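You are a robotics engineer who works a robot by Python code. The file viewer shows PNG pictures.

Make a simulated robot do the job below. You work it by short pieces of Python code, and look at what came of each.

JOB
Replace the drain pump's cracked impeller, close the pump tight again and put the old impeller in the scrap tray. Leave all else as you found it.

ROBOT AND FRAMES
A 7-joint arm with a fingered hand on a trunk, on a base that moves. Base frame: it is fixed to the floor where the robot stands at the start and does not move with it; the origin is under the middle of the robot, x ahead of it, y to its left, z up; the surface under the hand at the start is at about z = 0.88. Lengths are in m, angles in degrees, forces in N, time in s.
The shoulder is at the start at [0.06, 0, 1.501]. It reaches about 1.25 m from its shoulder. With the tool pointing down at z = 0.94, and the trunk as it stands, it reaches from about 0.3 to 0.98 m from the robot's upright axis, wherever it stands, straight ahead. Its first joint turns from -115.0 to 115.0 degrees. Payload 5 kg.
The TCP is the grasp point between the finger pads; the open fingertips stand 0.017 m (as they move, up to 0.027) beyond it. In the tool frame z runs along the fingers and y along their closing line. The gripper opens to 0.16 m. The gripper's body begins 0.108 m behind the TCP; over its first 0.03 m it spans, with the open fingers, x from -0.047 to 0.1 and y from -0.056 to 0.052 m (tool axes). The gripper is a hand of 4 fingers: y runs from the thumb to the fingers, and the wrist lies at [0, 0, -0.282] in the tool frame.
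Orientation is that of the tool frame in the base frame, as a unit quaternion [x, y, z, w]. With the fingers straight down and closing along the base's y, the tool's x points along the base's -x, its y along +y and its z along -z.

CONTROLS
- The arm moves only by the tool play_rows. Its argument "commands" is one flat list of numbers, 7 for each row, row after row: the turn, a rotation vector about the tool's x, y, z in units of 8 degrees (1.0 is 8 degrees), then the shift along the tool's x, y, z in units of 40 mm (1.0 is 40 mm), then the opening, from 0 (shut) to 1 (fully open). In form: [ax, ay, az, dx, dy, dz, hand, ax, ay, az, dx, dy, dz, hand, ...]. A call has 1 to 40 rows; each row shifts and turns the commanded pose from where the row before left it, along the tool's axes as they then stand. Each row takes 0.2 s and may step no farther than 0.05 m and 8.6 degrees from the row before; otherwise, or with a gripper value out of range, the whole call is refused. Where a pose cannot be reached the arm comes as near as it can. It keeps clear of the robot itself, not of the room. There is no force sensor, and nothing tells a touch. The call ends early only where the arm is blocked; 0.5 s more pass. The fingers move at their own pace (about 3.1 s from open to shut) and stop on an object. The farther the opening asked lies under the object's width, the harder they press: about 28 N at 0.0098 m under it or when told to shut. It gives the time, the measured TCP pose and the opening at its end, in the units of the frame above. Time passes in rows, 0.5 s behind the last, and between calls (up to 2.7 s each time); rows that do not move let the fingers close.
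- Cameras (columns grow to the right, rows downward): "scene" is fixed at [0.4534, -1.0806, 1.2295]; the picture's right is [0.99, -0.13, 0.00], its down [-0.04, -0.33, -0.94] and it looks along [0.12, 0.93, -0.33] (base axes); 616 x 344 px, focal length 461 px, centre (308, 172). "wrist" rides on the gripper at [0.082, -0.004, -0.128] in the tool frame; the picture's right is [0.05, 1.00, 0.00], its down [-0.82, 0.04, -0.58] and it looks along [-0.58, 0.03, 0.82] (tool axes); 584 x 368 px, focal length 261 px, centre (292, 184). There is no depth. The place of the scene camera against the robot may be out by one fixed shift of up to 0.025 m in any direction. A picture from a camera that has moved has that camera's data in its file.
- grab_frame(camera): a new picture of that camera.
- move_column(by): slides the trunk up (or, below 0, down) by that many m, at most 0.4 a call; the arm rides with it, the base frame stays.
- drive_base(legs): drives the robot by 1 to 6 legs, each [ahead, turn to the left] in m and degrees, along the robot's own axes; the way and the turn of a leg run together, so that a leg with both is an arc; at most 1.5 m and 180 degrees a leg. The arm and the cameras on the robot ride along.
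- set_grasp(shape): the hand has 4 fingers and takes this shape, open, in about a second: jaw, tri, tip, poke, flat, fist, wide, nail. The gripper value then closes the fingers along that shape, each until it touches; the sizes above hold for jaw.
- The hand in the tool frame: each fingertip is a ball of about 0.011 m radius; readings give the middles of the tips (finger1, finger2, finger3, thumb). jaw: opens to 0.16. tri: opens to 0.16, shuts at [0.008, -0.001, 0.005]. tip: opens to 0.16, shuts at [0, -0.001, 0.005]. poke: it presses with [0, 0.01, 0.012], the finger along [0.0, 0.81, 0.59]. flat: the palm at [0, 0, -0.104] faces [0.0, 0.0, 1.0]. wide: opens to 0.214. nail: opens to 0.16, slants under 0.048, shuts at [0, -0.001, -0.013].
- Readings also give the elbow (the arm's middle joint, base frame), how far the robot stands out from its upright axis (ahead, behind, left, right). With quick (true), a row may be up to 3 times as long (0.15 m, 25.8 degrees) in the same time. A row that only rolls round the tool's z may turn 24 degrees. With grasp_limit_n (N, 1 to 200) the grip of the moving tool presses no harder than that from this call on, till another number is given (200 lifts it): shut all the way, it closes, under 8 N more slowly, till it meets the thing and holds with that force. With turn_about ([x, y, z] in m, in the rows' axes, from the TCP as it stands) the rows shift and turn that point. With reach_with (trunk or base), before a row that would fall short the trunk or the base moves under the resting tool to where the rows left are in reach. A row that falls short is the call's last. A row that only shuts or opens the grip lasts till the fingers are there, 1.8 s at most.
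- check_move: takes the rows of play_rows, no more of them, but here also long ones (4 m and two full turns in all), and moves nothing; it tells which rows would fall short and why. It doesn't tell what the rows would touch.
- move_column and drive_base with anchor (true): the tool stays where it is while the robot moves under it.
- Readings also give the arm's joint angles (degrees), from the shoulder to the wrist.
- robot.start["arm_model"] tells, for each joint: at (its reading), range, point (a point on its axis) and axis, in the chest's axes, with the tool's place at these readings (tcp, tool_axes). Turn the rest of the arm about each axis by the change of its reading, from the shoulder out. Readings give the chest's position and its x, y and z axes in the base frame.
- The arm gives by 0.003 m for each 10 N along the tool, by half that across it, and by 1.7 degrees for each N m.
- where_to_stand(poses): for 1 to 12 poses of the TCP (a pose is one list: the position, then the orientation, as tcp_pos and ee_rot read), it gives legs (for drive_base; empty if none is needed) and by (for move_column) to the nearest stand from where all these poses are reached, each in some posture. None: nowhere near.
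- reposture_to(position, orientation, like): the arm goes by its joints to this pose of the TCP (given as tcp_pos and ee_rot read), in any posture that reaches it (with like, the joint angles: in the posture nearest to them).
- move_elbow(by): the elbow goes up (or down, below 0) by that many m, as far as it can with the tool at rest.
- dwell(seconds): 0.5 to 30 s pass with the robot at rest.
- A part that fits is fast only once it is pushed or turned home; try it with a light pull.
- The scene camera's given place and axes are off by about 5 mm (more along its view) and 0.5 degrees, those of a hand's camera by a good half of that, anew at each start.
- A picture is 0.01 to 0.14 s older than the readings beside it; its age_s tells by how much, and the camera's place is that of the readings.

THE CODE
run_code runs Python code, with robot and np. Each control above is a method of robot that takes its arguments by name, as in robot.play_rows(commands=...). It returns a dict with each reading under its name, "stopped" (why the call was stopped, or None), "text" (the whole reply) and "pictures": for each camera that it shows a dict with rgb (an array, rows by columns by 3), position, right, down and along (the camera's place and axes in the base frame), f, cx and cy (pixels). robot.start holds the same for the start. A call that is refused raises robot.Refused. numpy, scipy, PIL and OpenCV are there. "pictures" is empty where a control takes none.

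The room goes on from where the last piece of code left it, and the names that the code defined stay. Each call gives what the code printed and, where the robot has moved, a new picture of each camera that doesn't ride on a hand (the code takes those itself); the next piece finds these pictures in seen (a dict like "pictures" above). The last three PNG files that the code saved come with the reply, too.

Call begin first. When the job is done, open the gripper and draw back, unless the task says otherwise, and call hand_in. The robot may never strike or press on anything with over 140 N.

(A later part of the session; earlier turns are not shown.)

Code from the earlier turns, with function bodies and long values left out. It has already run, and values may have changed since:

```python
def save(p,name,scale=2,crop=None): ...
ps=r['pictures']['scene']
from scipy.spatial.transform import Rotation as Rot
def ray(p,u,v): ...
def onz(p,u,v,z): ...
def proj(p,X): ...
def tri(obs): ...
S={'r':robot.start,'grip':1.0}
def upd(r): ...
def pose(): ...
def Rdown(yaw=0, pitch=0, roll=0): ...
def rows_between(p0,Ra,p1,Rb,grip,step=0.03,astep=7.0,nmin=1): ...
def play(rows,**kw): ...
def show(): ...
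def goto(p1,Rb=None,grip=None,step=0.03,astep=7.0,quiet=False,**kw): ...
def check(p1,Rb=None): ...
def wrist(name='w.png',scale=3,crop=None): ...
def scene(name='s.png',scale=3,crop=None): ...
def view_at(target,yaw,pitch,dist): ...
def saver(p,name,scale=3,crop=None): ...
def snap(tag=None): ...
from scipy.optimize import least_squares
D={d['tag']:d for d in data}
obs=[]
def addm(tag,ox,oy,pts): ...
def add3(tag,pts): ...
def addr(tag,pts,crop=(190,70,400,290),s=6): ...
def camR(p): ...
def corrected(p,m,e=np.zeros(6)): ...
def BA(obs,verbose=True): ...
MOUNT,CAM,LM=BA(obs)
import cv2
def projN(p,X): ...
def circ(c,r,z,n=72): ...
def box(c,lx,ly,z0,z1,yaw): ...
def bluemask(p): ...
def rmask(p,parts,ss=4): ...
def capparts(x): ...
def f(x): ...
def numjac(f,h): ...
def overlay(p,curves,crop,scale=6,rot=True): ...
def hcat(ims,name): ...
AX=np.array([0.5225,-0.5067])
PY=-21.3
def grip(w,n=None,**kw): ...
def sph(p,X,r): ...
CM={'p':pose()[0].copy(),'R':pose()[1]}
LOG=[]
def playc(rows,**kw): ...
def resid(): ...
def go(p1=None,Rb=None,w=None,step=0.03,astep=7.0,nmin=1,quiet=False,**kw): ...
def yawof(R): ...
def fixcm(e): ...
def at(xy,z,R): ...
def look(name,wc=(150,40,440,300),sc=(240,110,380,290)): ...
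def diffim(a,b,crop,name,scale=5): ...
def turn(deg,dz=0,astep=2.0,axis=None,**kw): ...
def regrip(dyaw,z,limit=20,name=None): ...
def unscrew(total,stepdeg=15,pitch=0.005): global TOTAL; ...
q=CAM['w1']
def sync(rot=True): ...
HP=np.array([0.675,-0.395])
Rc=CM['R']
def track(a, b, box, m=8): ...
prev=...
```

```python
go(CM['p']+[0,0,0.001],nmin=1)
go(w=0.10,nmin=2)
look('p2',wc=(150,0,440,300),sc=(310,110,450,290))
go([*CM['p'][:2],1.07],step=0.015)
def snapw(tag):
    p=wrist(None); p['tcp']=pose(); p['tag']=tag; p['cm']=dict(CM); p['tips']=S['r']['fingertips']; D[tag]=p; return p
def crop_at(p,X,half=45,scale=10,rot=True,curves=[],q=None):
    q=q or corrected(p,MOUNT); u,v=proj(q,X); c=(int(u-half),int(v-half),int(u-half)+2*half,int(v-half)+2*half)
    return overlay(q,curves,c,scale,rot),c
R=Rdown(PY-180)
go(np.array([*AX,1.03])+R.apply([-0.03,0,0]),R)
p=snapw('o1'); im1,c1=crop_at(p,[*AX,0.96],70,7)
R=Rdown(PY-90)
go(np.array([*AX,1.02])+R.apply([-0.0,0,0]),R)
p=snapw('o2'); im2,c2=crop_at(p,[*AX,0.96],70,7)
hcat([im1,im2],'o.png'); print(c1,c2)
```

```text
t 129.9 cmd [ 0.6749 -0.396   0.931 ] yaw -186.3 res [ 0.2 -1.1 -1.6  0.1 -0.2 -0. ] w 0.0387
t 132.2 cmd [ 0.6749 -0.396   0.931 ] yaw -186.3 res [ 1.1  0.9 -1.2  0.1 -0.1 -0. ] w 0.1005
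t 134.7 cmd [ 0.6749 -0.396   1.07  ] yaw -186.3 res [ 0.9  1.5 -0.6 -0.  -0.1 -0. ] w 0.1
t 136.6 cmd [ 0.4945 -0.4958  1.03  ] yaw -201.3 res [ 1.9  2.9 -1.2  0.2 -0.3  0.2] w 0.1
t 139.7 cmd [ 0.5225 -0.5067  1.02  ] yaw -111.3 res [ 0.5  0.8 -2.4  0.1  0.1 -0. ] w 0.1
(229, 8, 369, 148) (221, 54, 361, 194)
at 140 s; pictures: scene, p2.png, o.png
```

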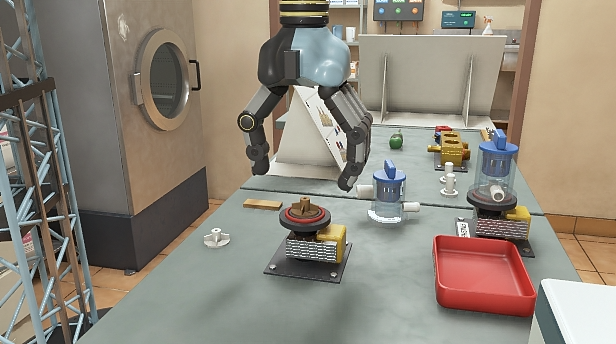

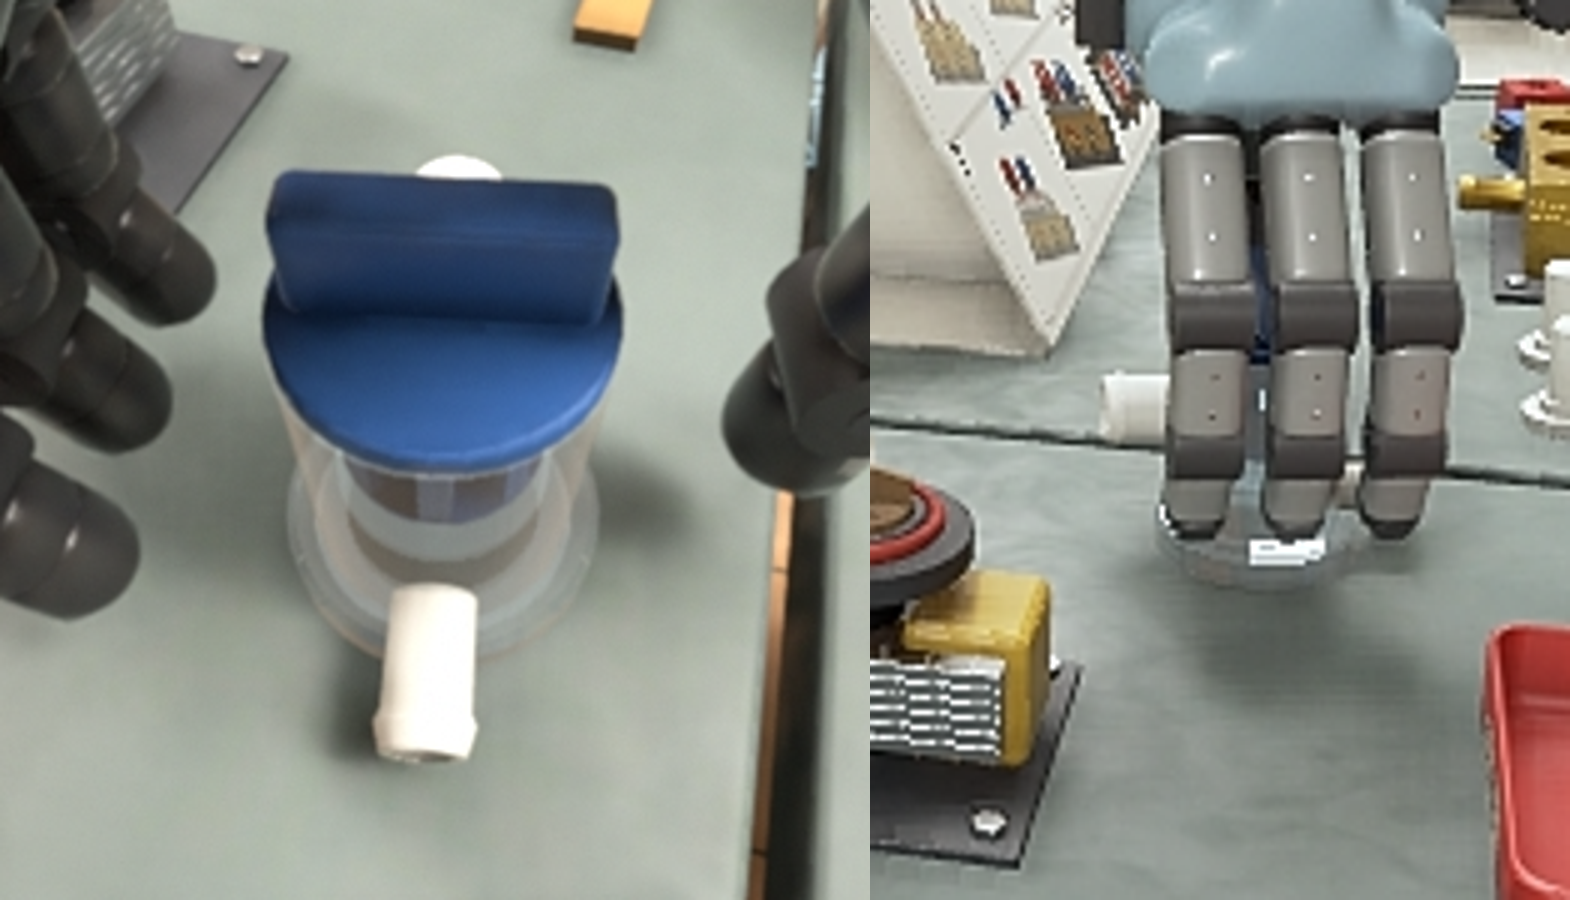

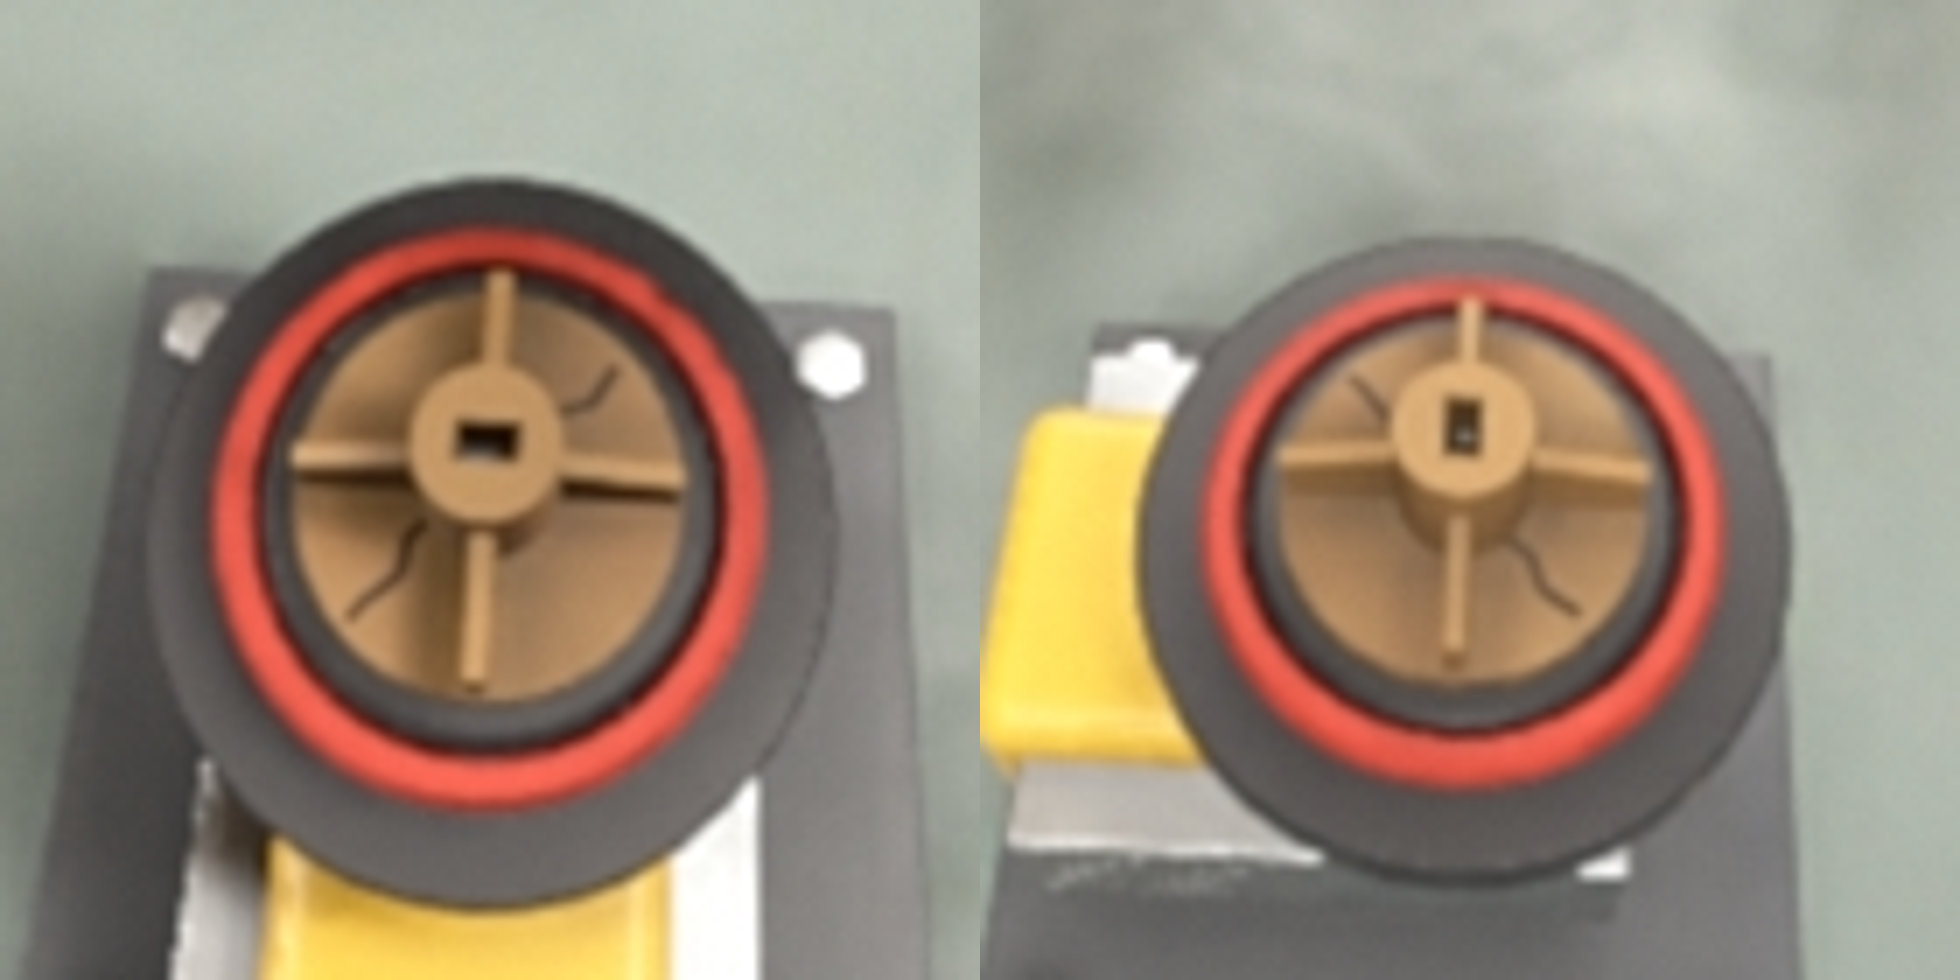

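```python
ims=[]
go([*AX,1.04],Rdown(-66),w=0.16)
for tag,yaw in (('o3',-66),('o4',-21)):
    p,R=view_at([*AX,0.965],yaw,-30,0.19); print(p)
    go(p,R,astep=6)
    w=snapw(tag); im,c=crop_at(w,[*AX,0.96],70,7); ims.append(im); print(c)
hcat(ims,'o34.png')
saver(D['o3'],'o3f.png',3);saver(D['o4'],'o4f.png',3)
```

```text
t 141.5 cmd [ 0.5225 -0.5067  1.04  ] yaw -66.0 res [ 0.6  0.4 -2.6 -0.  -0.   0.3] w 0.1597
[ 0.5054 -0.4724  0.975 ]
t 143.0 cmd [ 0.5054 -0.4724  0.975 ] yaw -66.0 res [ 1.4  0.7 -1.1  0.2 -0.  -0.3] w 0.1597
(222, 105, 362, 245)
[ 0.4861 -0.4946  0.975 ]
t 145.0 cmd [ 0.4861 -0.4946  0.975 ] yaw -21.0 res [ 0.2  0.4 -1.2 -0.2  0.1  0.3] w 0.1597
(221, 103, 361, 243)
at 145 s; pictures: scene, o34.png, o3f.png, o4f.png
```

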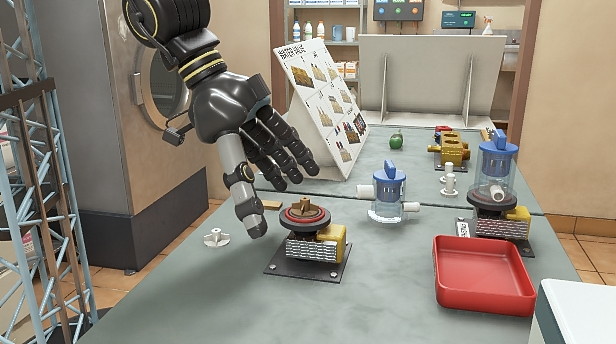

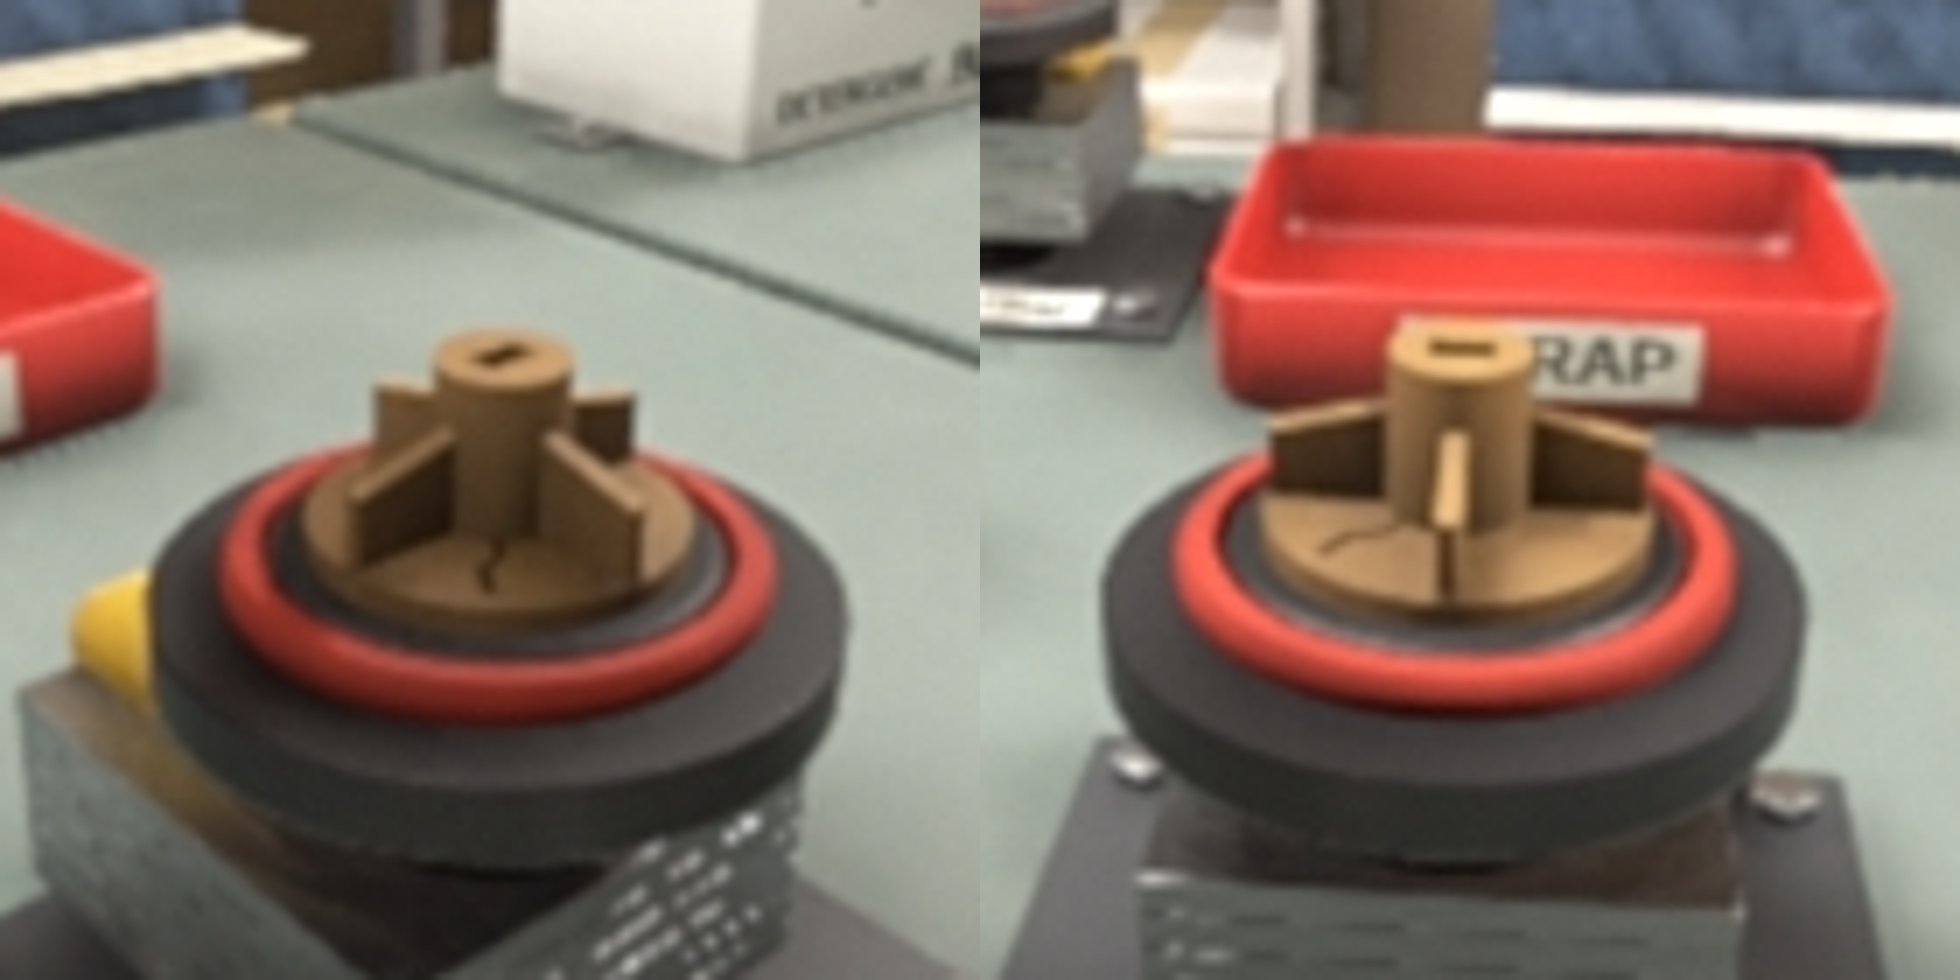

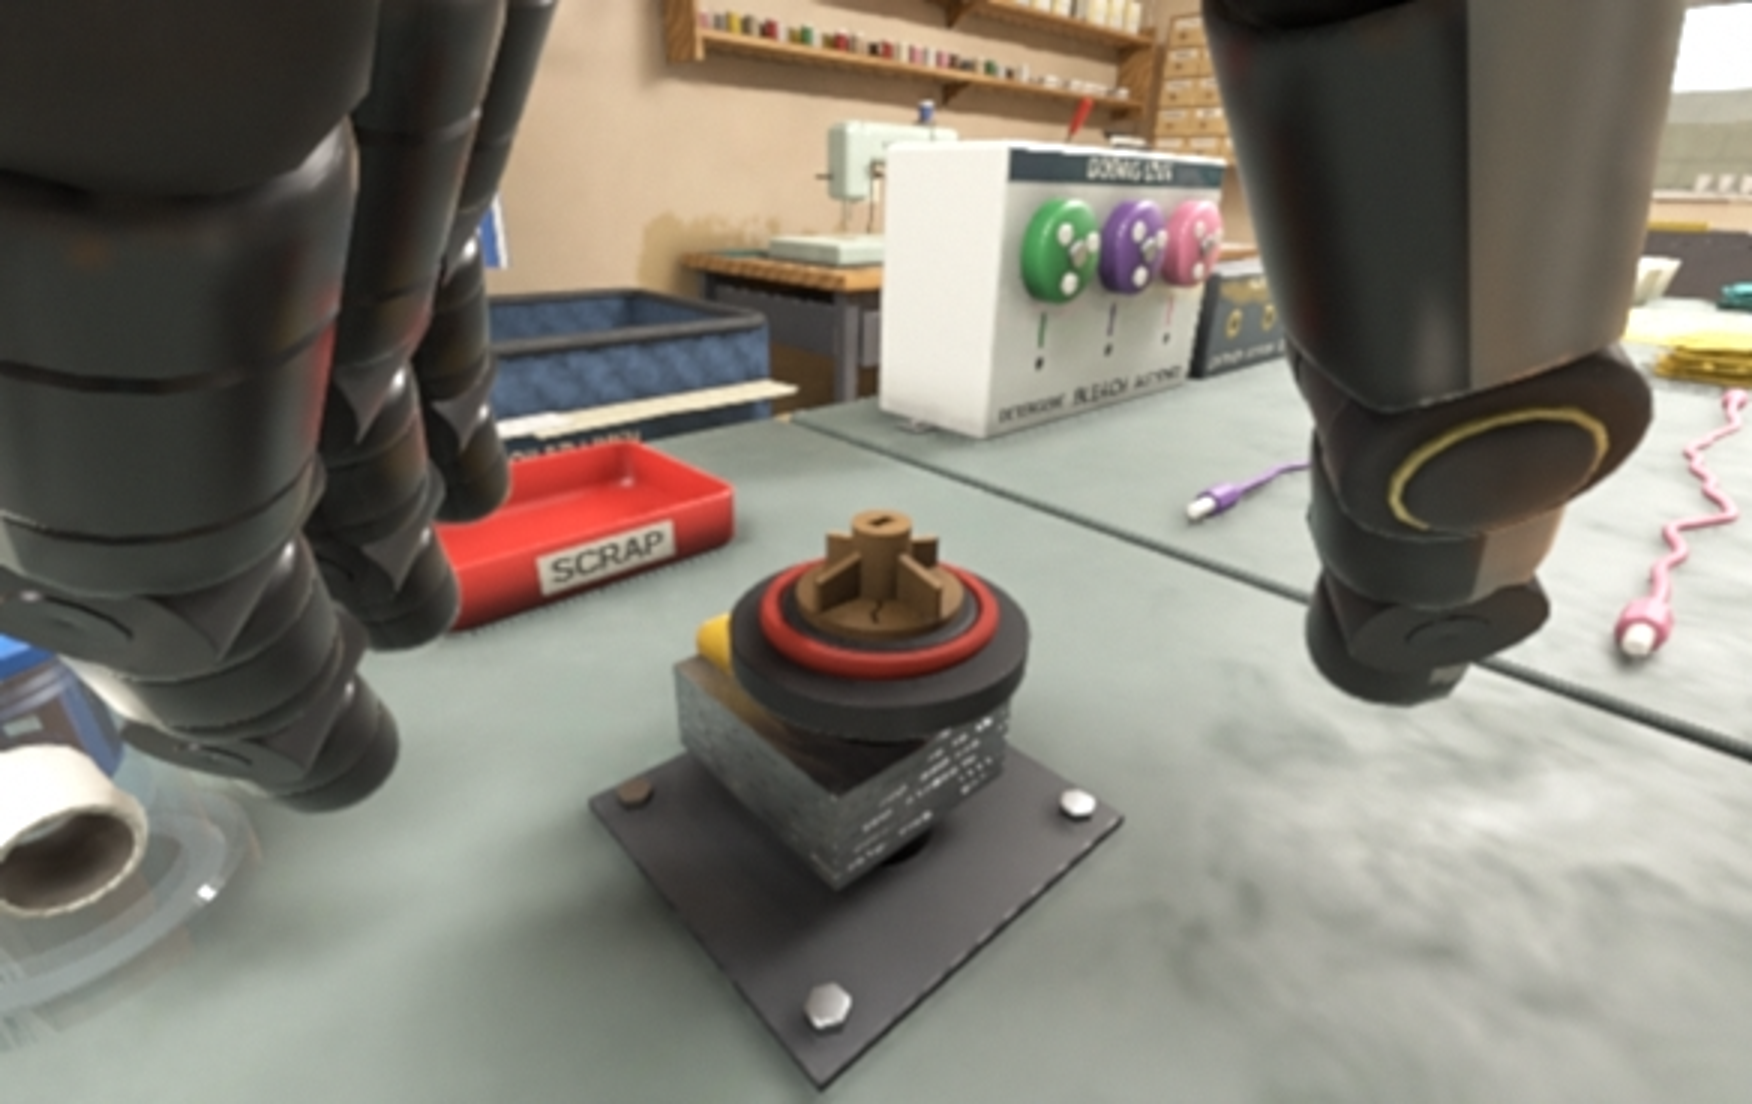

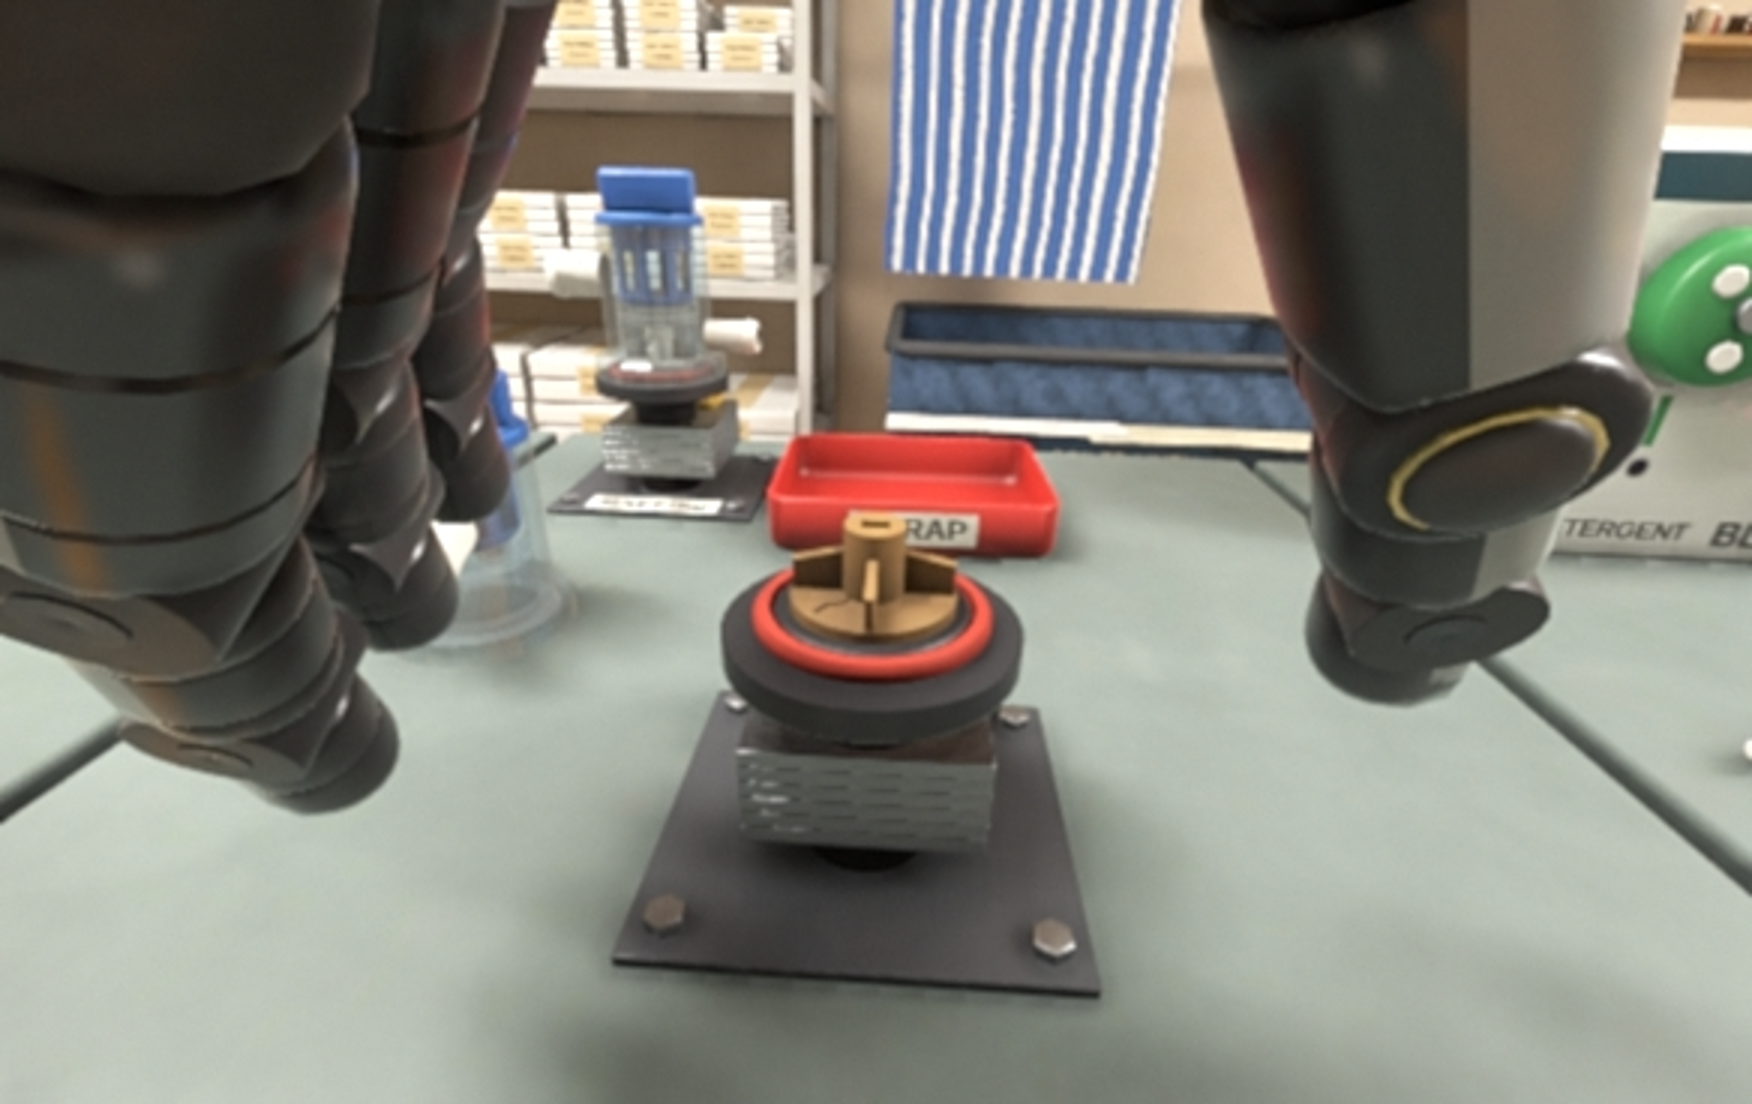

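```python
def addc(tag,crop,ox,pts,s=7):
    for k,(u,v) in pts.items(): obs.append((tag,k,crop[2]-(u-ox)/s,crop[3]-v/s))
addc('o1',(229,8,369,148),0,dict(H=(486,441),Vmx=(502,273),Vpy=(684,473),Vpx=(474,688),Vmy=(293,452),B=(832,366),cB=(893,310),cA=(150,268)))
addc('o2',(221,54,361,194),980,dict(H=(1463,427),Vmy=(1472,300),Vmx=(1648,472),Vpy=(1453,660),Vpx=(1278,460),cA=(1770,356),cD=(1097,323)))
addc('o3',(222,105,362,245),0,dict(H=(502,355),Vpx=(381,385),Vmy=(630,395),Vmx=(638,505),Vpy=(356,492),Rmx=(555,432)))
addc('o4',(221,103,361,243),980,dict(H=(1462,348),Vpy=(1272,428),Vmy=(1648,443),Vmx=(1449,527),Rmx=(1456,432)))
addc('o3',(0,0,584,368),0,dict(C=(634,791),A=(1077,802),B=(828,1003),cC=(589,800),cA=(1123,818),cB=(822,1083)),3)
addc('o4',(0,0,584,368),0,dict(B=(664,912),A=(1053,937),cB=(613,958),cA=(1099,990),D=(1014,715),cD=(1038,708)),3)
MOUNT,CAM,LM=BA(obs)
for a,b in (('Vpx','Vmx'),('Vpy','Vmy')):
    d=LM[a]-LM[b]; print(np.degrees(np.arctan2(d[1],d[0])),np.linalg.norm(d),(LM[a]+LM[b])/2)
c=LM['H'][:2]
cur=[circ(c,0.0065,LM['H'][2]),circ(c,0.019,0.9545),circ(c,0.019,0.9525),circ(c,0.0355,0.950),circ(c,0.0275,0.952),circ(c,0.0235,0.952),circ(c,0.0355,0.942)]
hcat([crop_at(D[t],[*AX,0.96],65,7,True,cur,CAM[t])[0] for t in ('o2','o4')],'fit.png')
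```

```text
mount [-0.      0.0034  0.0091] [-0.0468  0.0354 -0.145 ] rms px 0.26667635071386225
sd mount [0.0008 0.0014 0.0015 0.0021 0.0032 0.0035] sd pt [0.0006 0.0006 0.0018]
o1 [ 0.491  -0.266  -1.0016] [-0.0065  0.0533  0.0785]
o2 [-0.9231 -0.7194 -0.9855] [ 0.0714 -0.0635  0.0214]
o3 [1.1391 1.12   0.1947] [-0.145  -0.0511 -0.0066]
o4 [-0.7604 -0.2859  0.1709] [ 0.0742  0.0228 -0.0622]
top-110 [-0.1246 -0.0706 -1.0144] [0.0144 0.0158 0.0381]
top-155 [0.3118 0.2152 0.76  ] [ 0.018   0.0433 -0.0458]
top-20 [-0.3376  0.6842 -0.3389] [0.105  0.1032 0.0456]
top-200 [-0.1272  0.4349 -0.6634] [ 0.0427 -0.1111  0.0677]
top-65 [-0.2318  0.1267 -0.2824] [0.0739 0.0057 0.0416]
top25 [-0.2146  0.1779  0.949 ] [ 0.0517  0.0321 -0.0509]
v45 [ 0.052  -0.3218  0.7612] [-0.0872 -0.0407  0.0206]
v70 [ 0.1082 -0.4103 -0.4614] [ 0.0174 -0.0309 -0.0431]
w1 [-0.4939 -0.1398  0.605 ] [-0.0504  0.0846 -0.0351]
w2 [0.1608 0.1008 0.4282] [ 0.0253 -0.0588 -0.022 ]
w3 [ 0.9502 -0.6458  0.8787] [-0.1259 -0.138  -0.0325]
A [ 0.4736 -0.5361  0.8897]
B [ 0.5059 -0.452   0.89  ]
C [ 0.5846 -0.4826  0.8897]
D [ 0.5525 -0.5665  0.8897]
H [ 0.5225 -0.5064  0.9754]
I [ 0.3941 -0.4402  0.9022]
Rmx [ 0.5155 -0.5037  0.9698]
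Vmx [ 0.5049 -0.4998  0.9661]
Vmy [ 0.5156 -0.5239  0.9662]
Vpx [ 0.5401 -0.5132  0.9656]
Vpy [ 0.529  -0.4887  0.9662]
cA [ 0.4614 -0.5411  0.8856]
cB [ 0.5004 -0.4399  0.8856]
cC [ 0.5972 -0.4773  0.8853]
cD [ 0.5582 -0.5786  0.8858]
-20.930031318886883 0.03772987925668291 [ 0.5225 -0.5065  0.9659]
69.18483016738963 0.03763738004387844 [ 0.5223 -0.5063  0.9662]
at 145 s; pictures: fit.png
```

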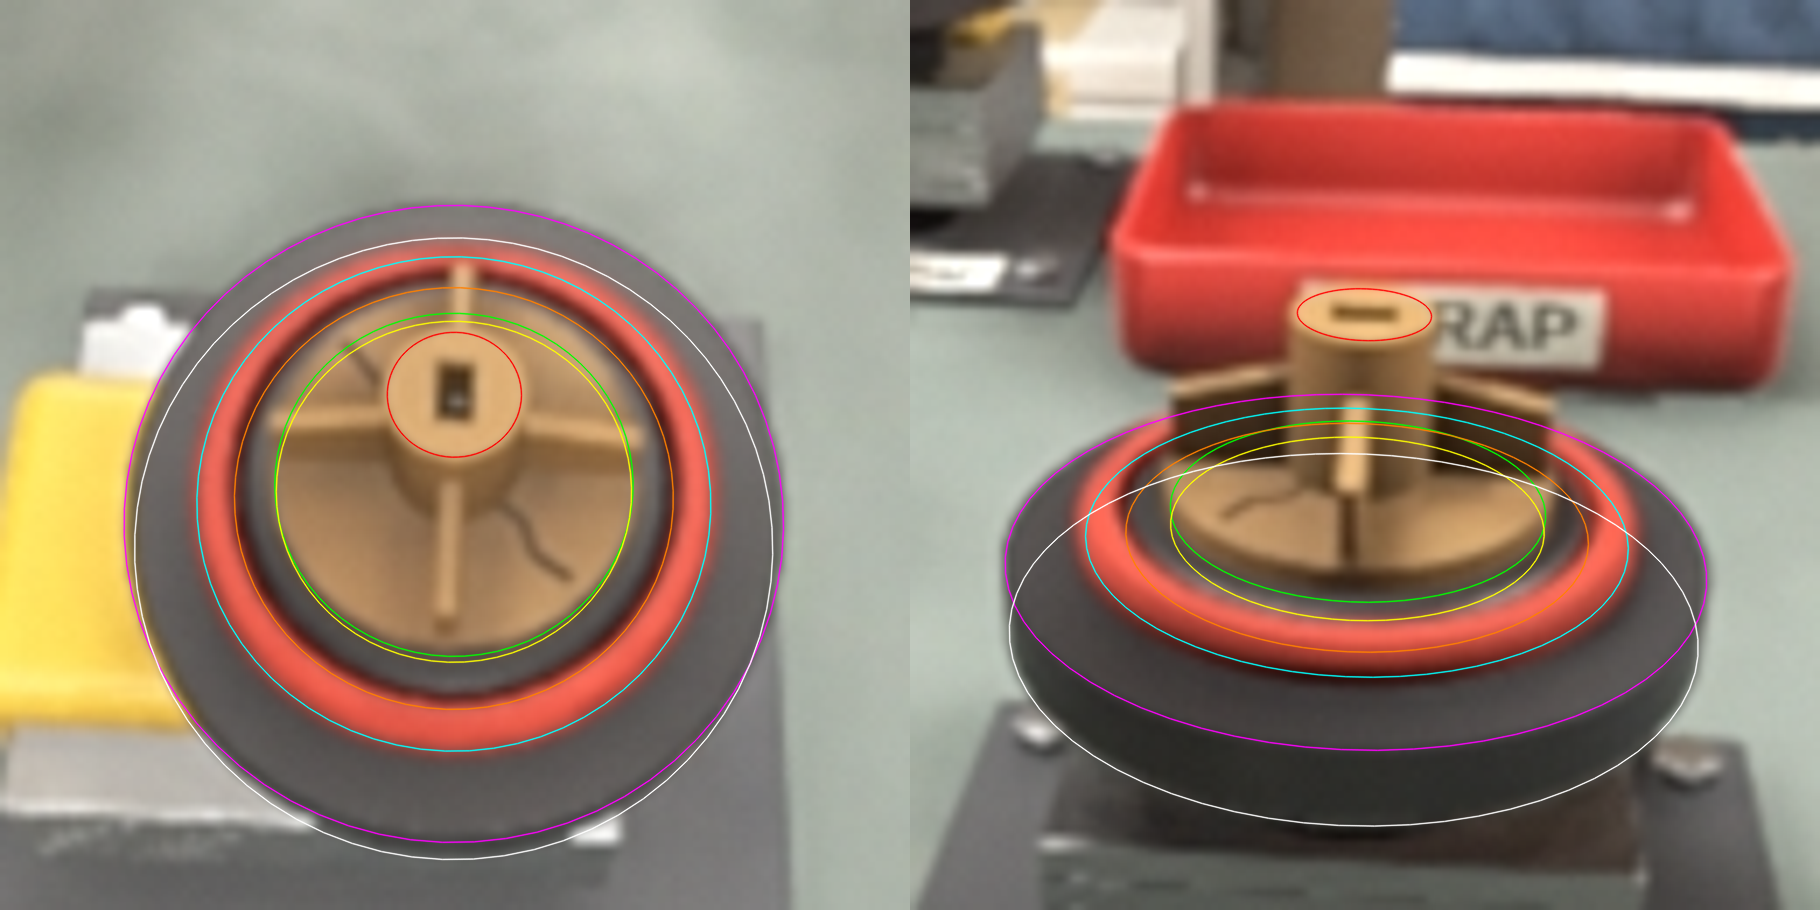

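```python
AX=np.array([0.5225,-0.5065])
fixcm(np.r_[np.mean(LOG[-8:],0)[:3],0,0,0])
go(CM['p']+[0,0,0.11])
go([*AX,1.09],Rdown(-90))
go([*AX,1.09],Rdown(-180))
TG=np.array([0,-0.001,0.005])
def Rp(yaw): return Rdown(yaw,0,-3.2)
def atp(X,R): return np.array(X)-R.apply(TG)
Ro=Rp(PY-225)
go(atp([*AX,1.06],Ro),Ro)
upd(robot.set_grasp(shape='tip')); S['grip']=1.0
go(w=0.034,nmin=2); print(S['r']['fingertips'],S['r']['joint angles'])
go(atp([*AX,0.995],Ro),step=0.015)
look('g0',wc=(200,70,390,240),sc=(250,150,360,260));
```

```text
t 146.3 cmd [ 0.487  -0.4938  1.0835] yaw -21.0 res [ 0.8 -0.7  0.7 -0.   0.1  0.1] w 0.1597
t 149.0 cmd [ 0.5225 -0.5065  1.09  ] yaw -90.0 res [-0.5 -0.9  1.3 -0.1 -0.1 -0.2] w 0.1597
t 152.0 cmd [ 0.5225 -0.5065  1.09  ] yaw -180.0 res [-0.6 -0.3  1.3  0.1  0.1 -0.2] w 0.1597
t 154.4 cmd [ 0.5218 -0.5068  1.065 ] yaw -246.3 res [ 0.8  0.6  0.6  0.1 -0.1 -0.2] w 0.1597
t 158.7 cmd [ 0.5218 -0.5068  1.065 ] yaw -246.3 res [ 0.9  0.9  0.5  0.1 -0.1 -0. ] w 0.0333
[[0.0305, 0.1244, -0.0142], [-0.0002, 0.0255, 0.006], [-0.0297, 0.1255, -0.0146], [0.0003, -0.0298, 0.0039]] [15.8, 68.4, -44.2, 95.8, 61.2, 44.4, 67.0]
t 160.3 cmd [ 0.5218 -0.5068  1.    ] yaw -246.3 res [-0.1 -1.2 -0.3  0.1  0.  -0. ] w 0.0343
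at 160 s; pictures: scene, g0.png
```

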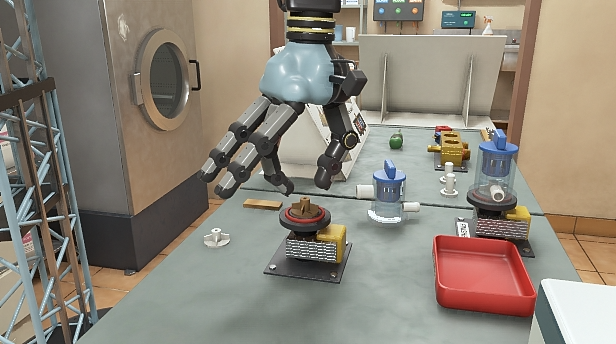

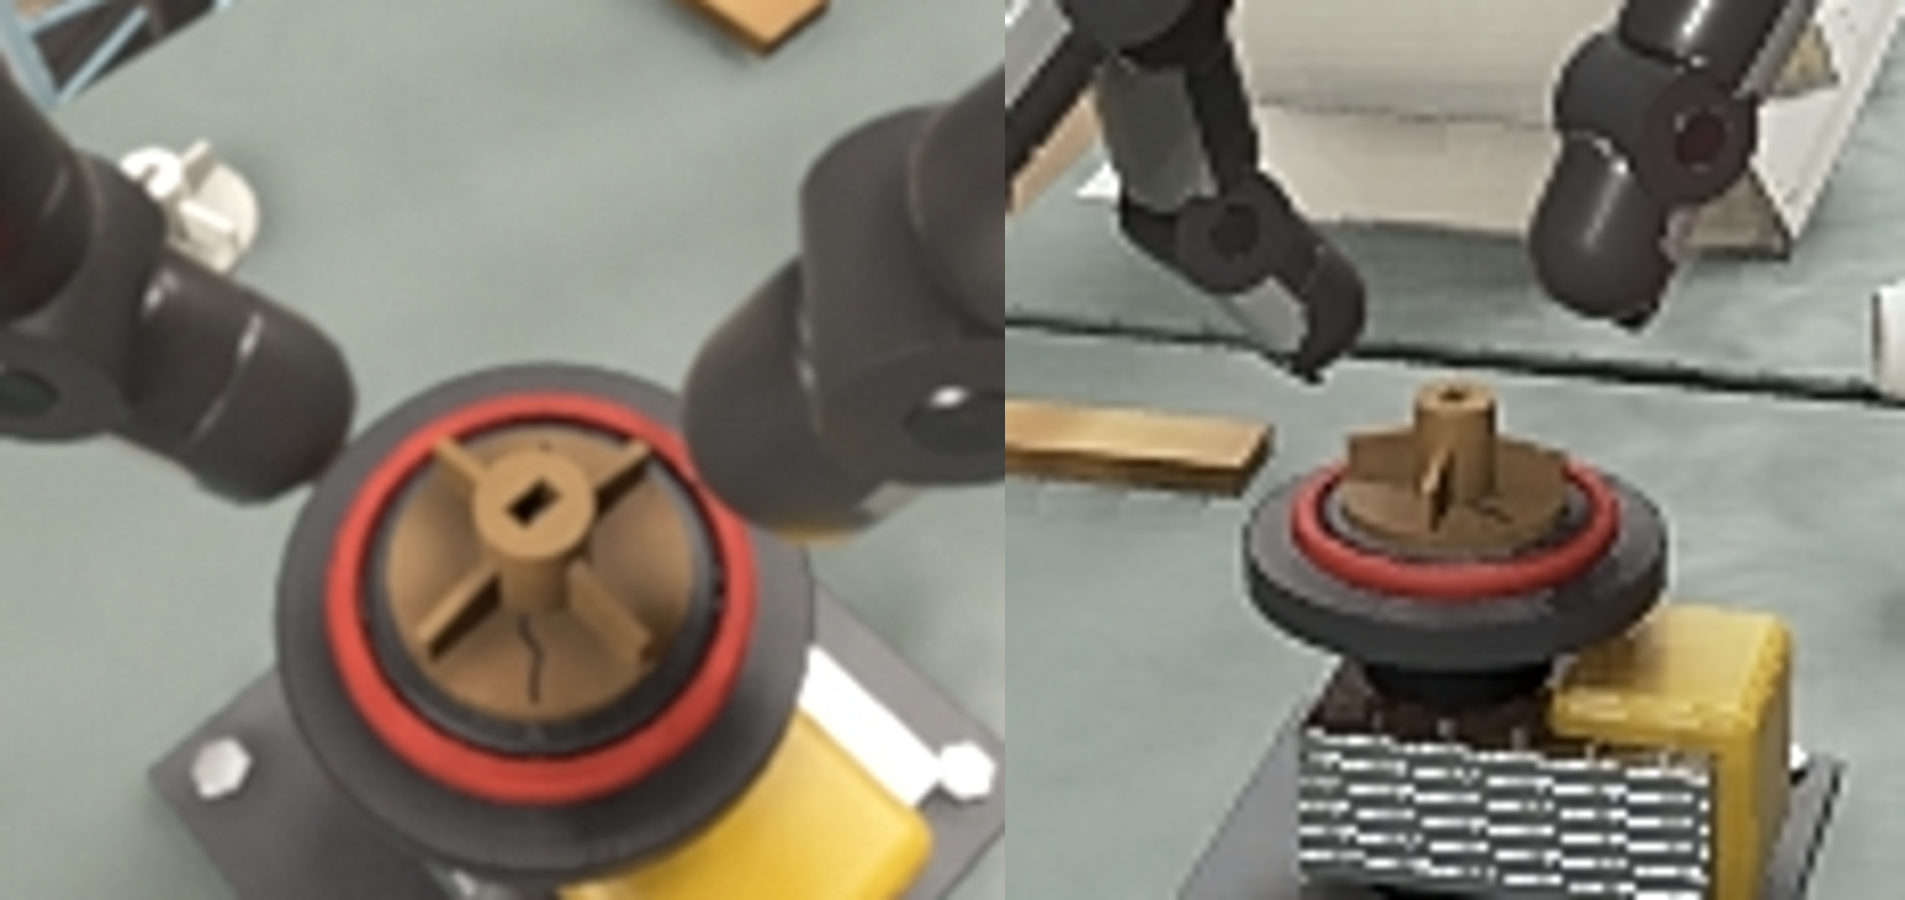

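```python
def pnp(p,pts,m,sig=(0.001,0.003),px=0.35):
    def f(e):
        q=corrected(p,m,e); return np.r_[np.ravel([(proj(q,LM[k] if isinstance(k,str) else k)-uv)/px for k,uv in pts]),e[:3]/sig[0],e[3:]/sig[1]]
    s=least_squares(f,np.zeros(6),x_scale=0.001); return corrected(p,m,s.x),s.x,np.round(s.fun[:-6]*px,1)
k=900/110
pts=[('cA',(190+513/7,130+995/7)),('cD',(190+1048/7,130+1067/7)),('cC',(190+1138/7,130+793/7)),('A',(190+578/7,130+955/7)),('D',(190+1007/7,130+1008/7)),('H',(250+(1454-1005)/k,150+396/k)),('I',(190+184/7,130+702/7)),(np.array([*AX,1.0502]),(190+800/7,130+113/7))]
SQ,e,rs=pnp(ps,pts,np.zeros(6),(0.015,0.009)); print(e,rs)
def sq(p):
    q=dict(SQ); q['rgb']=p['rgb']; return q
def tipsw(p,idx=(1,3)):
    P,R=p['tcp']; return [P+R.apply(p['tips'][i]) for i in idx]
p=D['g0']; print(tipsw(p))
q=corrected(p,MOUNT)
cur=lambda q,p:[sph(q,t,0.011) for t in tipsw(p)]+[circ(AX,0.007,0.9754),circ(AX,0.0355,0.95)]
hcat([overlay(q,cur(q,p),(215,90,375,210),7),overlay(sq(D['g0_s']),cur(SQ,p),(265,160,345,240),10,False)],'chk.png')
```

```text
[ 0.001  -0.0037 -0.0082 -0.0019  0.0065  0.0037] [ 0.4 -0.  -0.1 -0.5 -0.4 -0.2 -0.2  0.4 -0.2  0.7  0.1 -0.1  0.2  0.1  0.2 -0.4]
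[array([ 0.4957, -0.5193,  0.9951]), array([ 0.5489, -0.4964,  0.9941])]
at 160 s; pictures: chk.png
```

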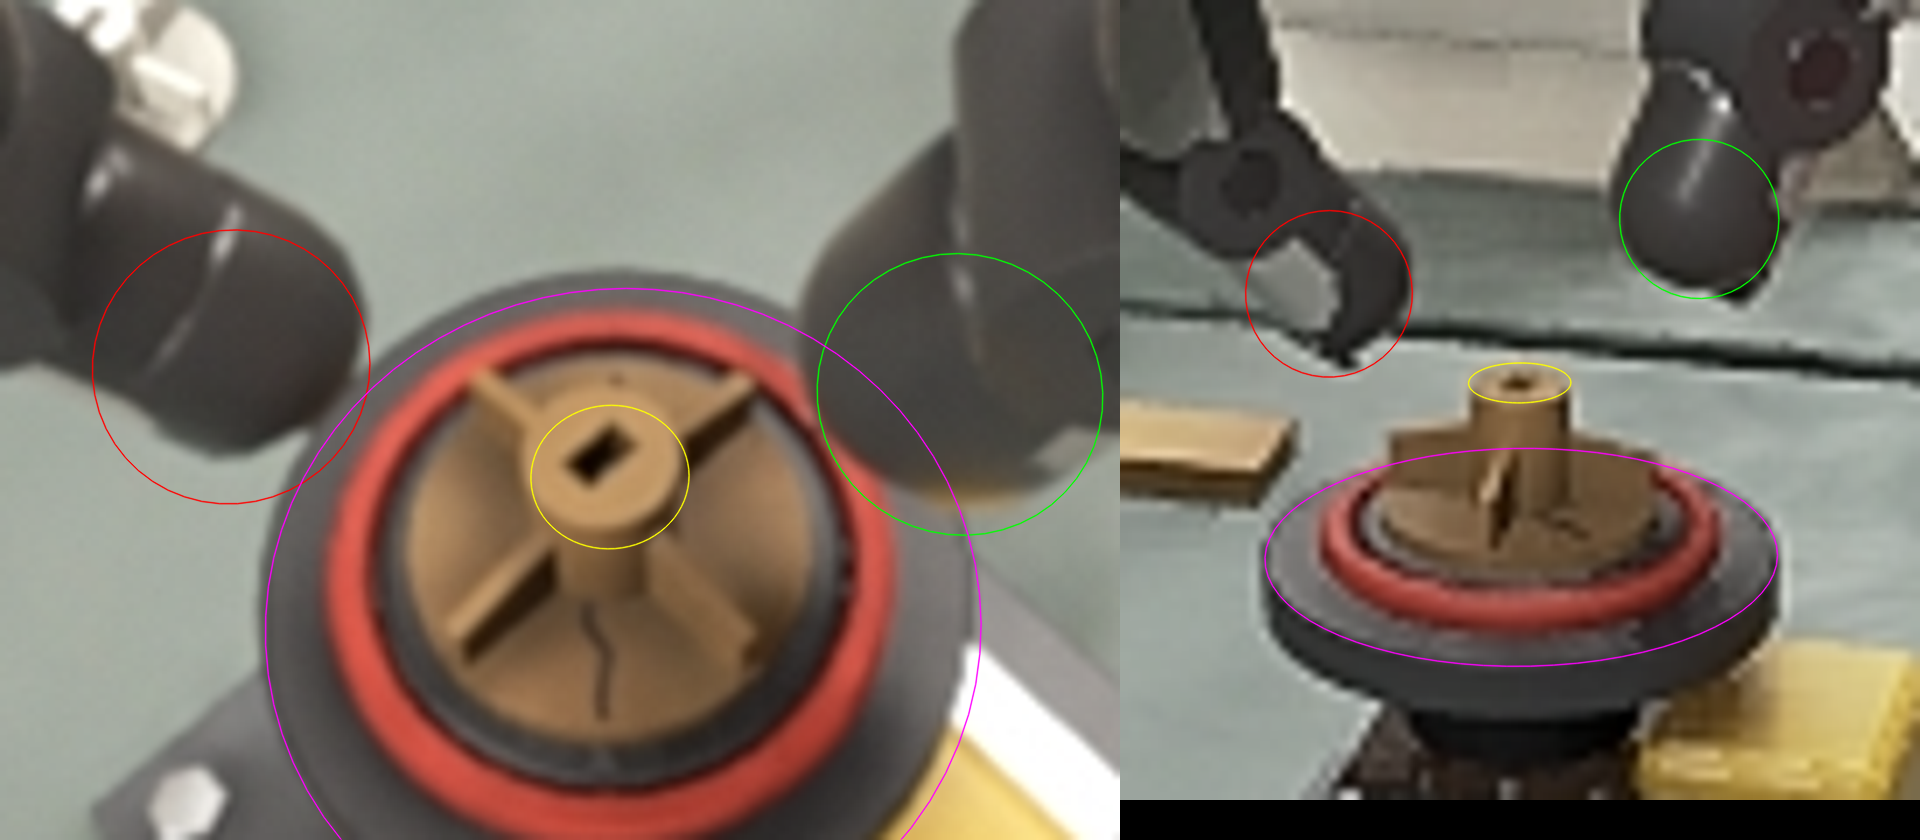

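```python
addc('g0',(200,70,390,240),0,dict(H=(533,503),Vmx=(440,443),Vpy=(645,440),Vmy=(423,643),Vpx=(648,652),A=(221,767),C=(966,768),cA=(148,773)),900/170)
def BA(obs,verbose=True,zplate=0.8838):
    tags=sorted({o[0] for o in obs}); keys=sorted({o[1] for o in obs})
    X0=np.array([tri([(D[t],u,v) for t,kk,u,v in obs if kk==k])[0] for k in keys])
    ic=[keys.index('c'+k) for k in 'ABCD']
    def f(x):
        m=x[:6];E=x[6:6+6*len(tags)].reshape(-1,6);X=x[6+6*len(tags):].reshape(-1,3)
        cs={t:corrected(D[t],m,E[i]) for i,t in enumerate(tags)}
        res=[(proj(cs[t],X[keys.index(k)])-[u,v])/0.35 for t,k,u,v in obs]
        return np.r_[np.ravel(res),m[:3]/0.005,m[3:]/0.006,(E/[.0008,.0008,.001,.002,.002,.002]).ravel(),(X[ic,2].mean()-zplate)/0.0002]
    s=least_squares(f,np.r_[np.zeros(6+6*len(tags)),X0.ravel()],x_scale=0.001)
    x=s.x;m=x[:6];E=x[6:6+6*len(tags)].reshape(-1,6);X=x[6+6*len(tags):].reshape(-1,3)
    print('mount',m[:3],np.degrees(m[3:]),'rms px',np.sqrt(np.mean(s.fun[:2*len(obs)]**2))*0.35)
    if verbose:
        for t,e in zip(tags,E): print(t,np.round(e[:3]*1000,1),np.round(np.degrees(e[3:]),2))
        for k,xx in zip(keys,X): print(k,xx)
    return m,{t:corrected(D[t],m,E[i]) for i,t in enumerate(tags)},dict(zip(keys,X))
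MOUNT,CAM,LM=BA(obs)
pts[-1]=(np.array([*AX,1.0485]),pts[-1][1])
SQ,e,rs=pnp(ps,pts,np.zeros(6),(0.015,0.009)); print(e,rs)
# camera in tool frame
def cam_in_tool(p):
    q=corrected(p,MOUNT);P,R=p['tcp']; return R.inv().apply(q['position']-P),R.inv()*Rot.from_matrix(camR(q))
CT=cam_in_tool(D['g0']); print(CT[0],cam_in_tool(D['o1'])[0])
def tool_from_cam(q):
    R=Rot.from_matrix(camR(q))*CT[1].inv(); return q['position']-R.apply(CT[0]),R
P,R=tool_from_cam(CAM['g0']); print('true tcp',P,'cmd',CM['p'],'read',pose()[0],'diff in tool',R.inv().apply(P-CM['p']))
```

```text
mount [-0.0002  0.0027  0.0095] [ 0.0143  0.0462 -0.0815] rms px 0.27842698881944744
g0 [ 0.8 -0.5 -0.7] [-0.15 -0.02 -0.08]
o1 [ 0.1 -0.4 -0.7] [0.03 0.04 0.06]
o2 [-0.9 -0.9 -1. ] [ 0.04 -0.02  0.03]
o3 [1.1 1.2 0.1] [-0.05 -0.03  0.01]
o4 [-1.1 -0.1 -0.2] [ 0.07  0.03 -0.06]
top-110 [-0.2 -0.2 -1. ] [-0.02  0.03  0.03]
top-155 [-0.1  0.2  0.8] [ 0.01  0.05 -0.02]
top-20 [-0.2  0.7 -0.4] [0.08 0.05 0.04]
top-200 [-0.2  0.6 -0.7] [ 0.06 -0.05  0.06]
top-65 [-0.1  0.1 -0.3] [0.03 0.   0.04]
top25 [-0.   0.4  0.9] [ 0.05  0.   -0.03]
v45 [-0.  -0.2  0.8] [-0.04 -0.01  0.01]
v70 [ 0.  -0.1 -0.6] [ 0.02 -0.01 -0.02]
w1 [-0.3 -0.2  0.7] [-0.05  0.03 -0.02]
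w2 [0.4 0.1 0.7] [ 0.02 -0.07 -0.01]
w3 [ 0.8 -0.6  1. ] [-0.08 -0.08 -0.02]
A [ 0.4734 -0.536   0.8881]
B [ 0.5059 -0.4519  0.8883]
C [ 0.5847 -0.4824  0.8882]
D [ 0.5525 -0.5666  0.8879]
H [ 0.5223 -0.5065  0.974 ]
I [ 0.3938 -0.4398  0.9005]
Rmx [ 0.5153 -0.5037  0.9684]
Vmx [ 0.5048 -0.4998  0.9646]
Vmy [ 0.5156 -0.5241  0.9645]
Vpx [ 0.5401 -0.5135  0.9639]
Vpy [ 0.5289 -0.4886  0.9648]
cA [ 0.4612 -0.5412  0.8838]
cB [ 0.5003 -0.4397  0.8839]
cC [ 0.5974 -0.4773  0.8836]
cD [ 0.5582 -0.5788  0.884 ]
[ 0.0007 -0.005  -0.01   -0.0008  0.0064  0.0035] [ 0.4 -0.  -0.1 -0.4 -0.3 -0.2 -0.2  0.3 -0.2  0.7 -0.  -0.2  0.2  0.1  0.2 -0.2]
[ 0.0717 -0.0038 -0.1222] [ 0.0737 -0.0038 -0.1208]
true tcp [ 0.5226 -0.5088  0.9988] cmd [ 0.5218 -0.5068  1.    ] read [ 0.5217 -0.508   0.9997] diff in tool [0.0021 0.     0.0012]
at 160 s; pictures: none, as the robot has not moved
```

```python
L=[cam_in_tool(p) for k,p in D.items() if 'tcp' in p]
PP=np.array([l[0] for l in L]); print(len(L),PP.mean(0),PP.std(0))
Rm=Rot.concatenate([l[1] for l in L]); print(np.degrees((Rm.mean().inv()*Rm).as_rotvec().std(0)))
nom=np.array([0.082,-0.004,-0.128])+Rm.mean().apply(MOUNT[:3]); print(nom)
CT=(PP.mean(0),Rm.mean())
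P,R=tool_from_cam(CAM['g0']); print('true tcp',P,'cmd',CM['p'],'read',pose()[0],'diff in tool',R.inv().apply(P-CM['p']),np.degrees((R*CM['R'].inv()).as_rotvec()))
print('grasp pt',P+R.apply(TG))
```

```text
32 [ 0.0739 -0.0045 -0.1217] [0.0009 0.0008 0.0007]
[0.0769 0.0523 0.073 ]
[ 0.0743 -0.0038 -0.1218]
true tcp [ 0.5213 -0.5069  0.9993] cmd [ 0.5218 -0.5068  1.    ] read [ 0.5217 -0.508   0.9997] diff in tool [-0.0001  0.0005  0.0007] [ 0.0297 -0.1307  0.0023]
grasp pt [ 0.522  -0.5066  0.9943]
at 160 s; pictures: none, as the robot has not moved
```

```python
go(CM['p']+[0.0003,0.0001,-0.0238],step=0.006)
look('g1',wc=(200,70,390,240),sc=(250,150,360,260))
go(w=0.02,nmin=1)
r=go(w=0.0,nmin=4,grasp_limit_n=22); print(r['fingertips'])
look('g2',wc=(200,70,390,240),sc=(250,150,360,260));
```

```text
t 161.5 cmd [ 0.5221 -0.5067  0.9762] yaw -246.3 res [-1.4  0.1 -0.1  0.2 -0.2 -0. ] w 0.0343
t 162.9 cmd [ 0.5221 -0.5067  0.9762] yaw -246.3 res [-0.  -0.2 -1.1  0.2 -0.2 -0. ] w 0.0212
t 164.6 cmd [ 0.5221 -0.5067  0.9762] yaw -246.3 res [ 0.3 -0.  -1.2  0.2 -0.2 -0. ] w 0.0114
[[0.03, 0.1064, 0.0004], [0.0001, 0.013, 0.0053], [-0.0296, 0.1057, -0.0001], [-0.0004, -0.018, 0.0036]]
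at 165 s; pictures: scene, g1.png, g2.png
```

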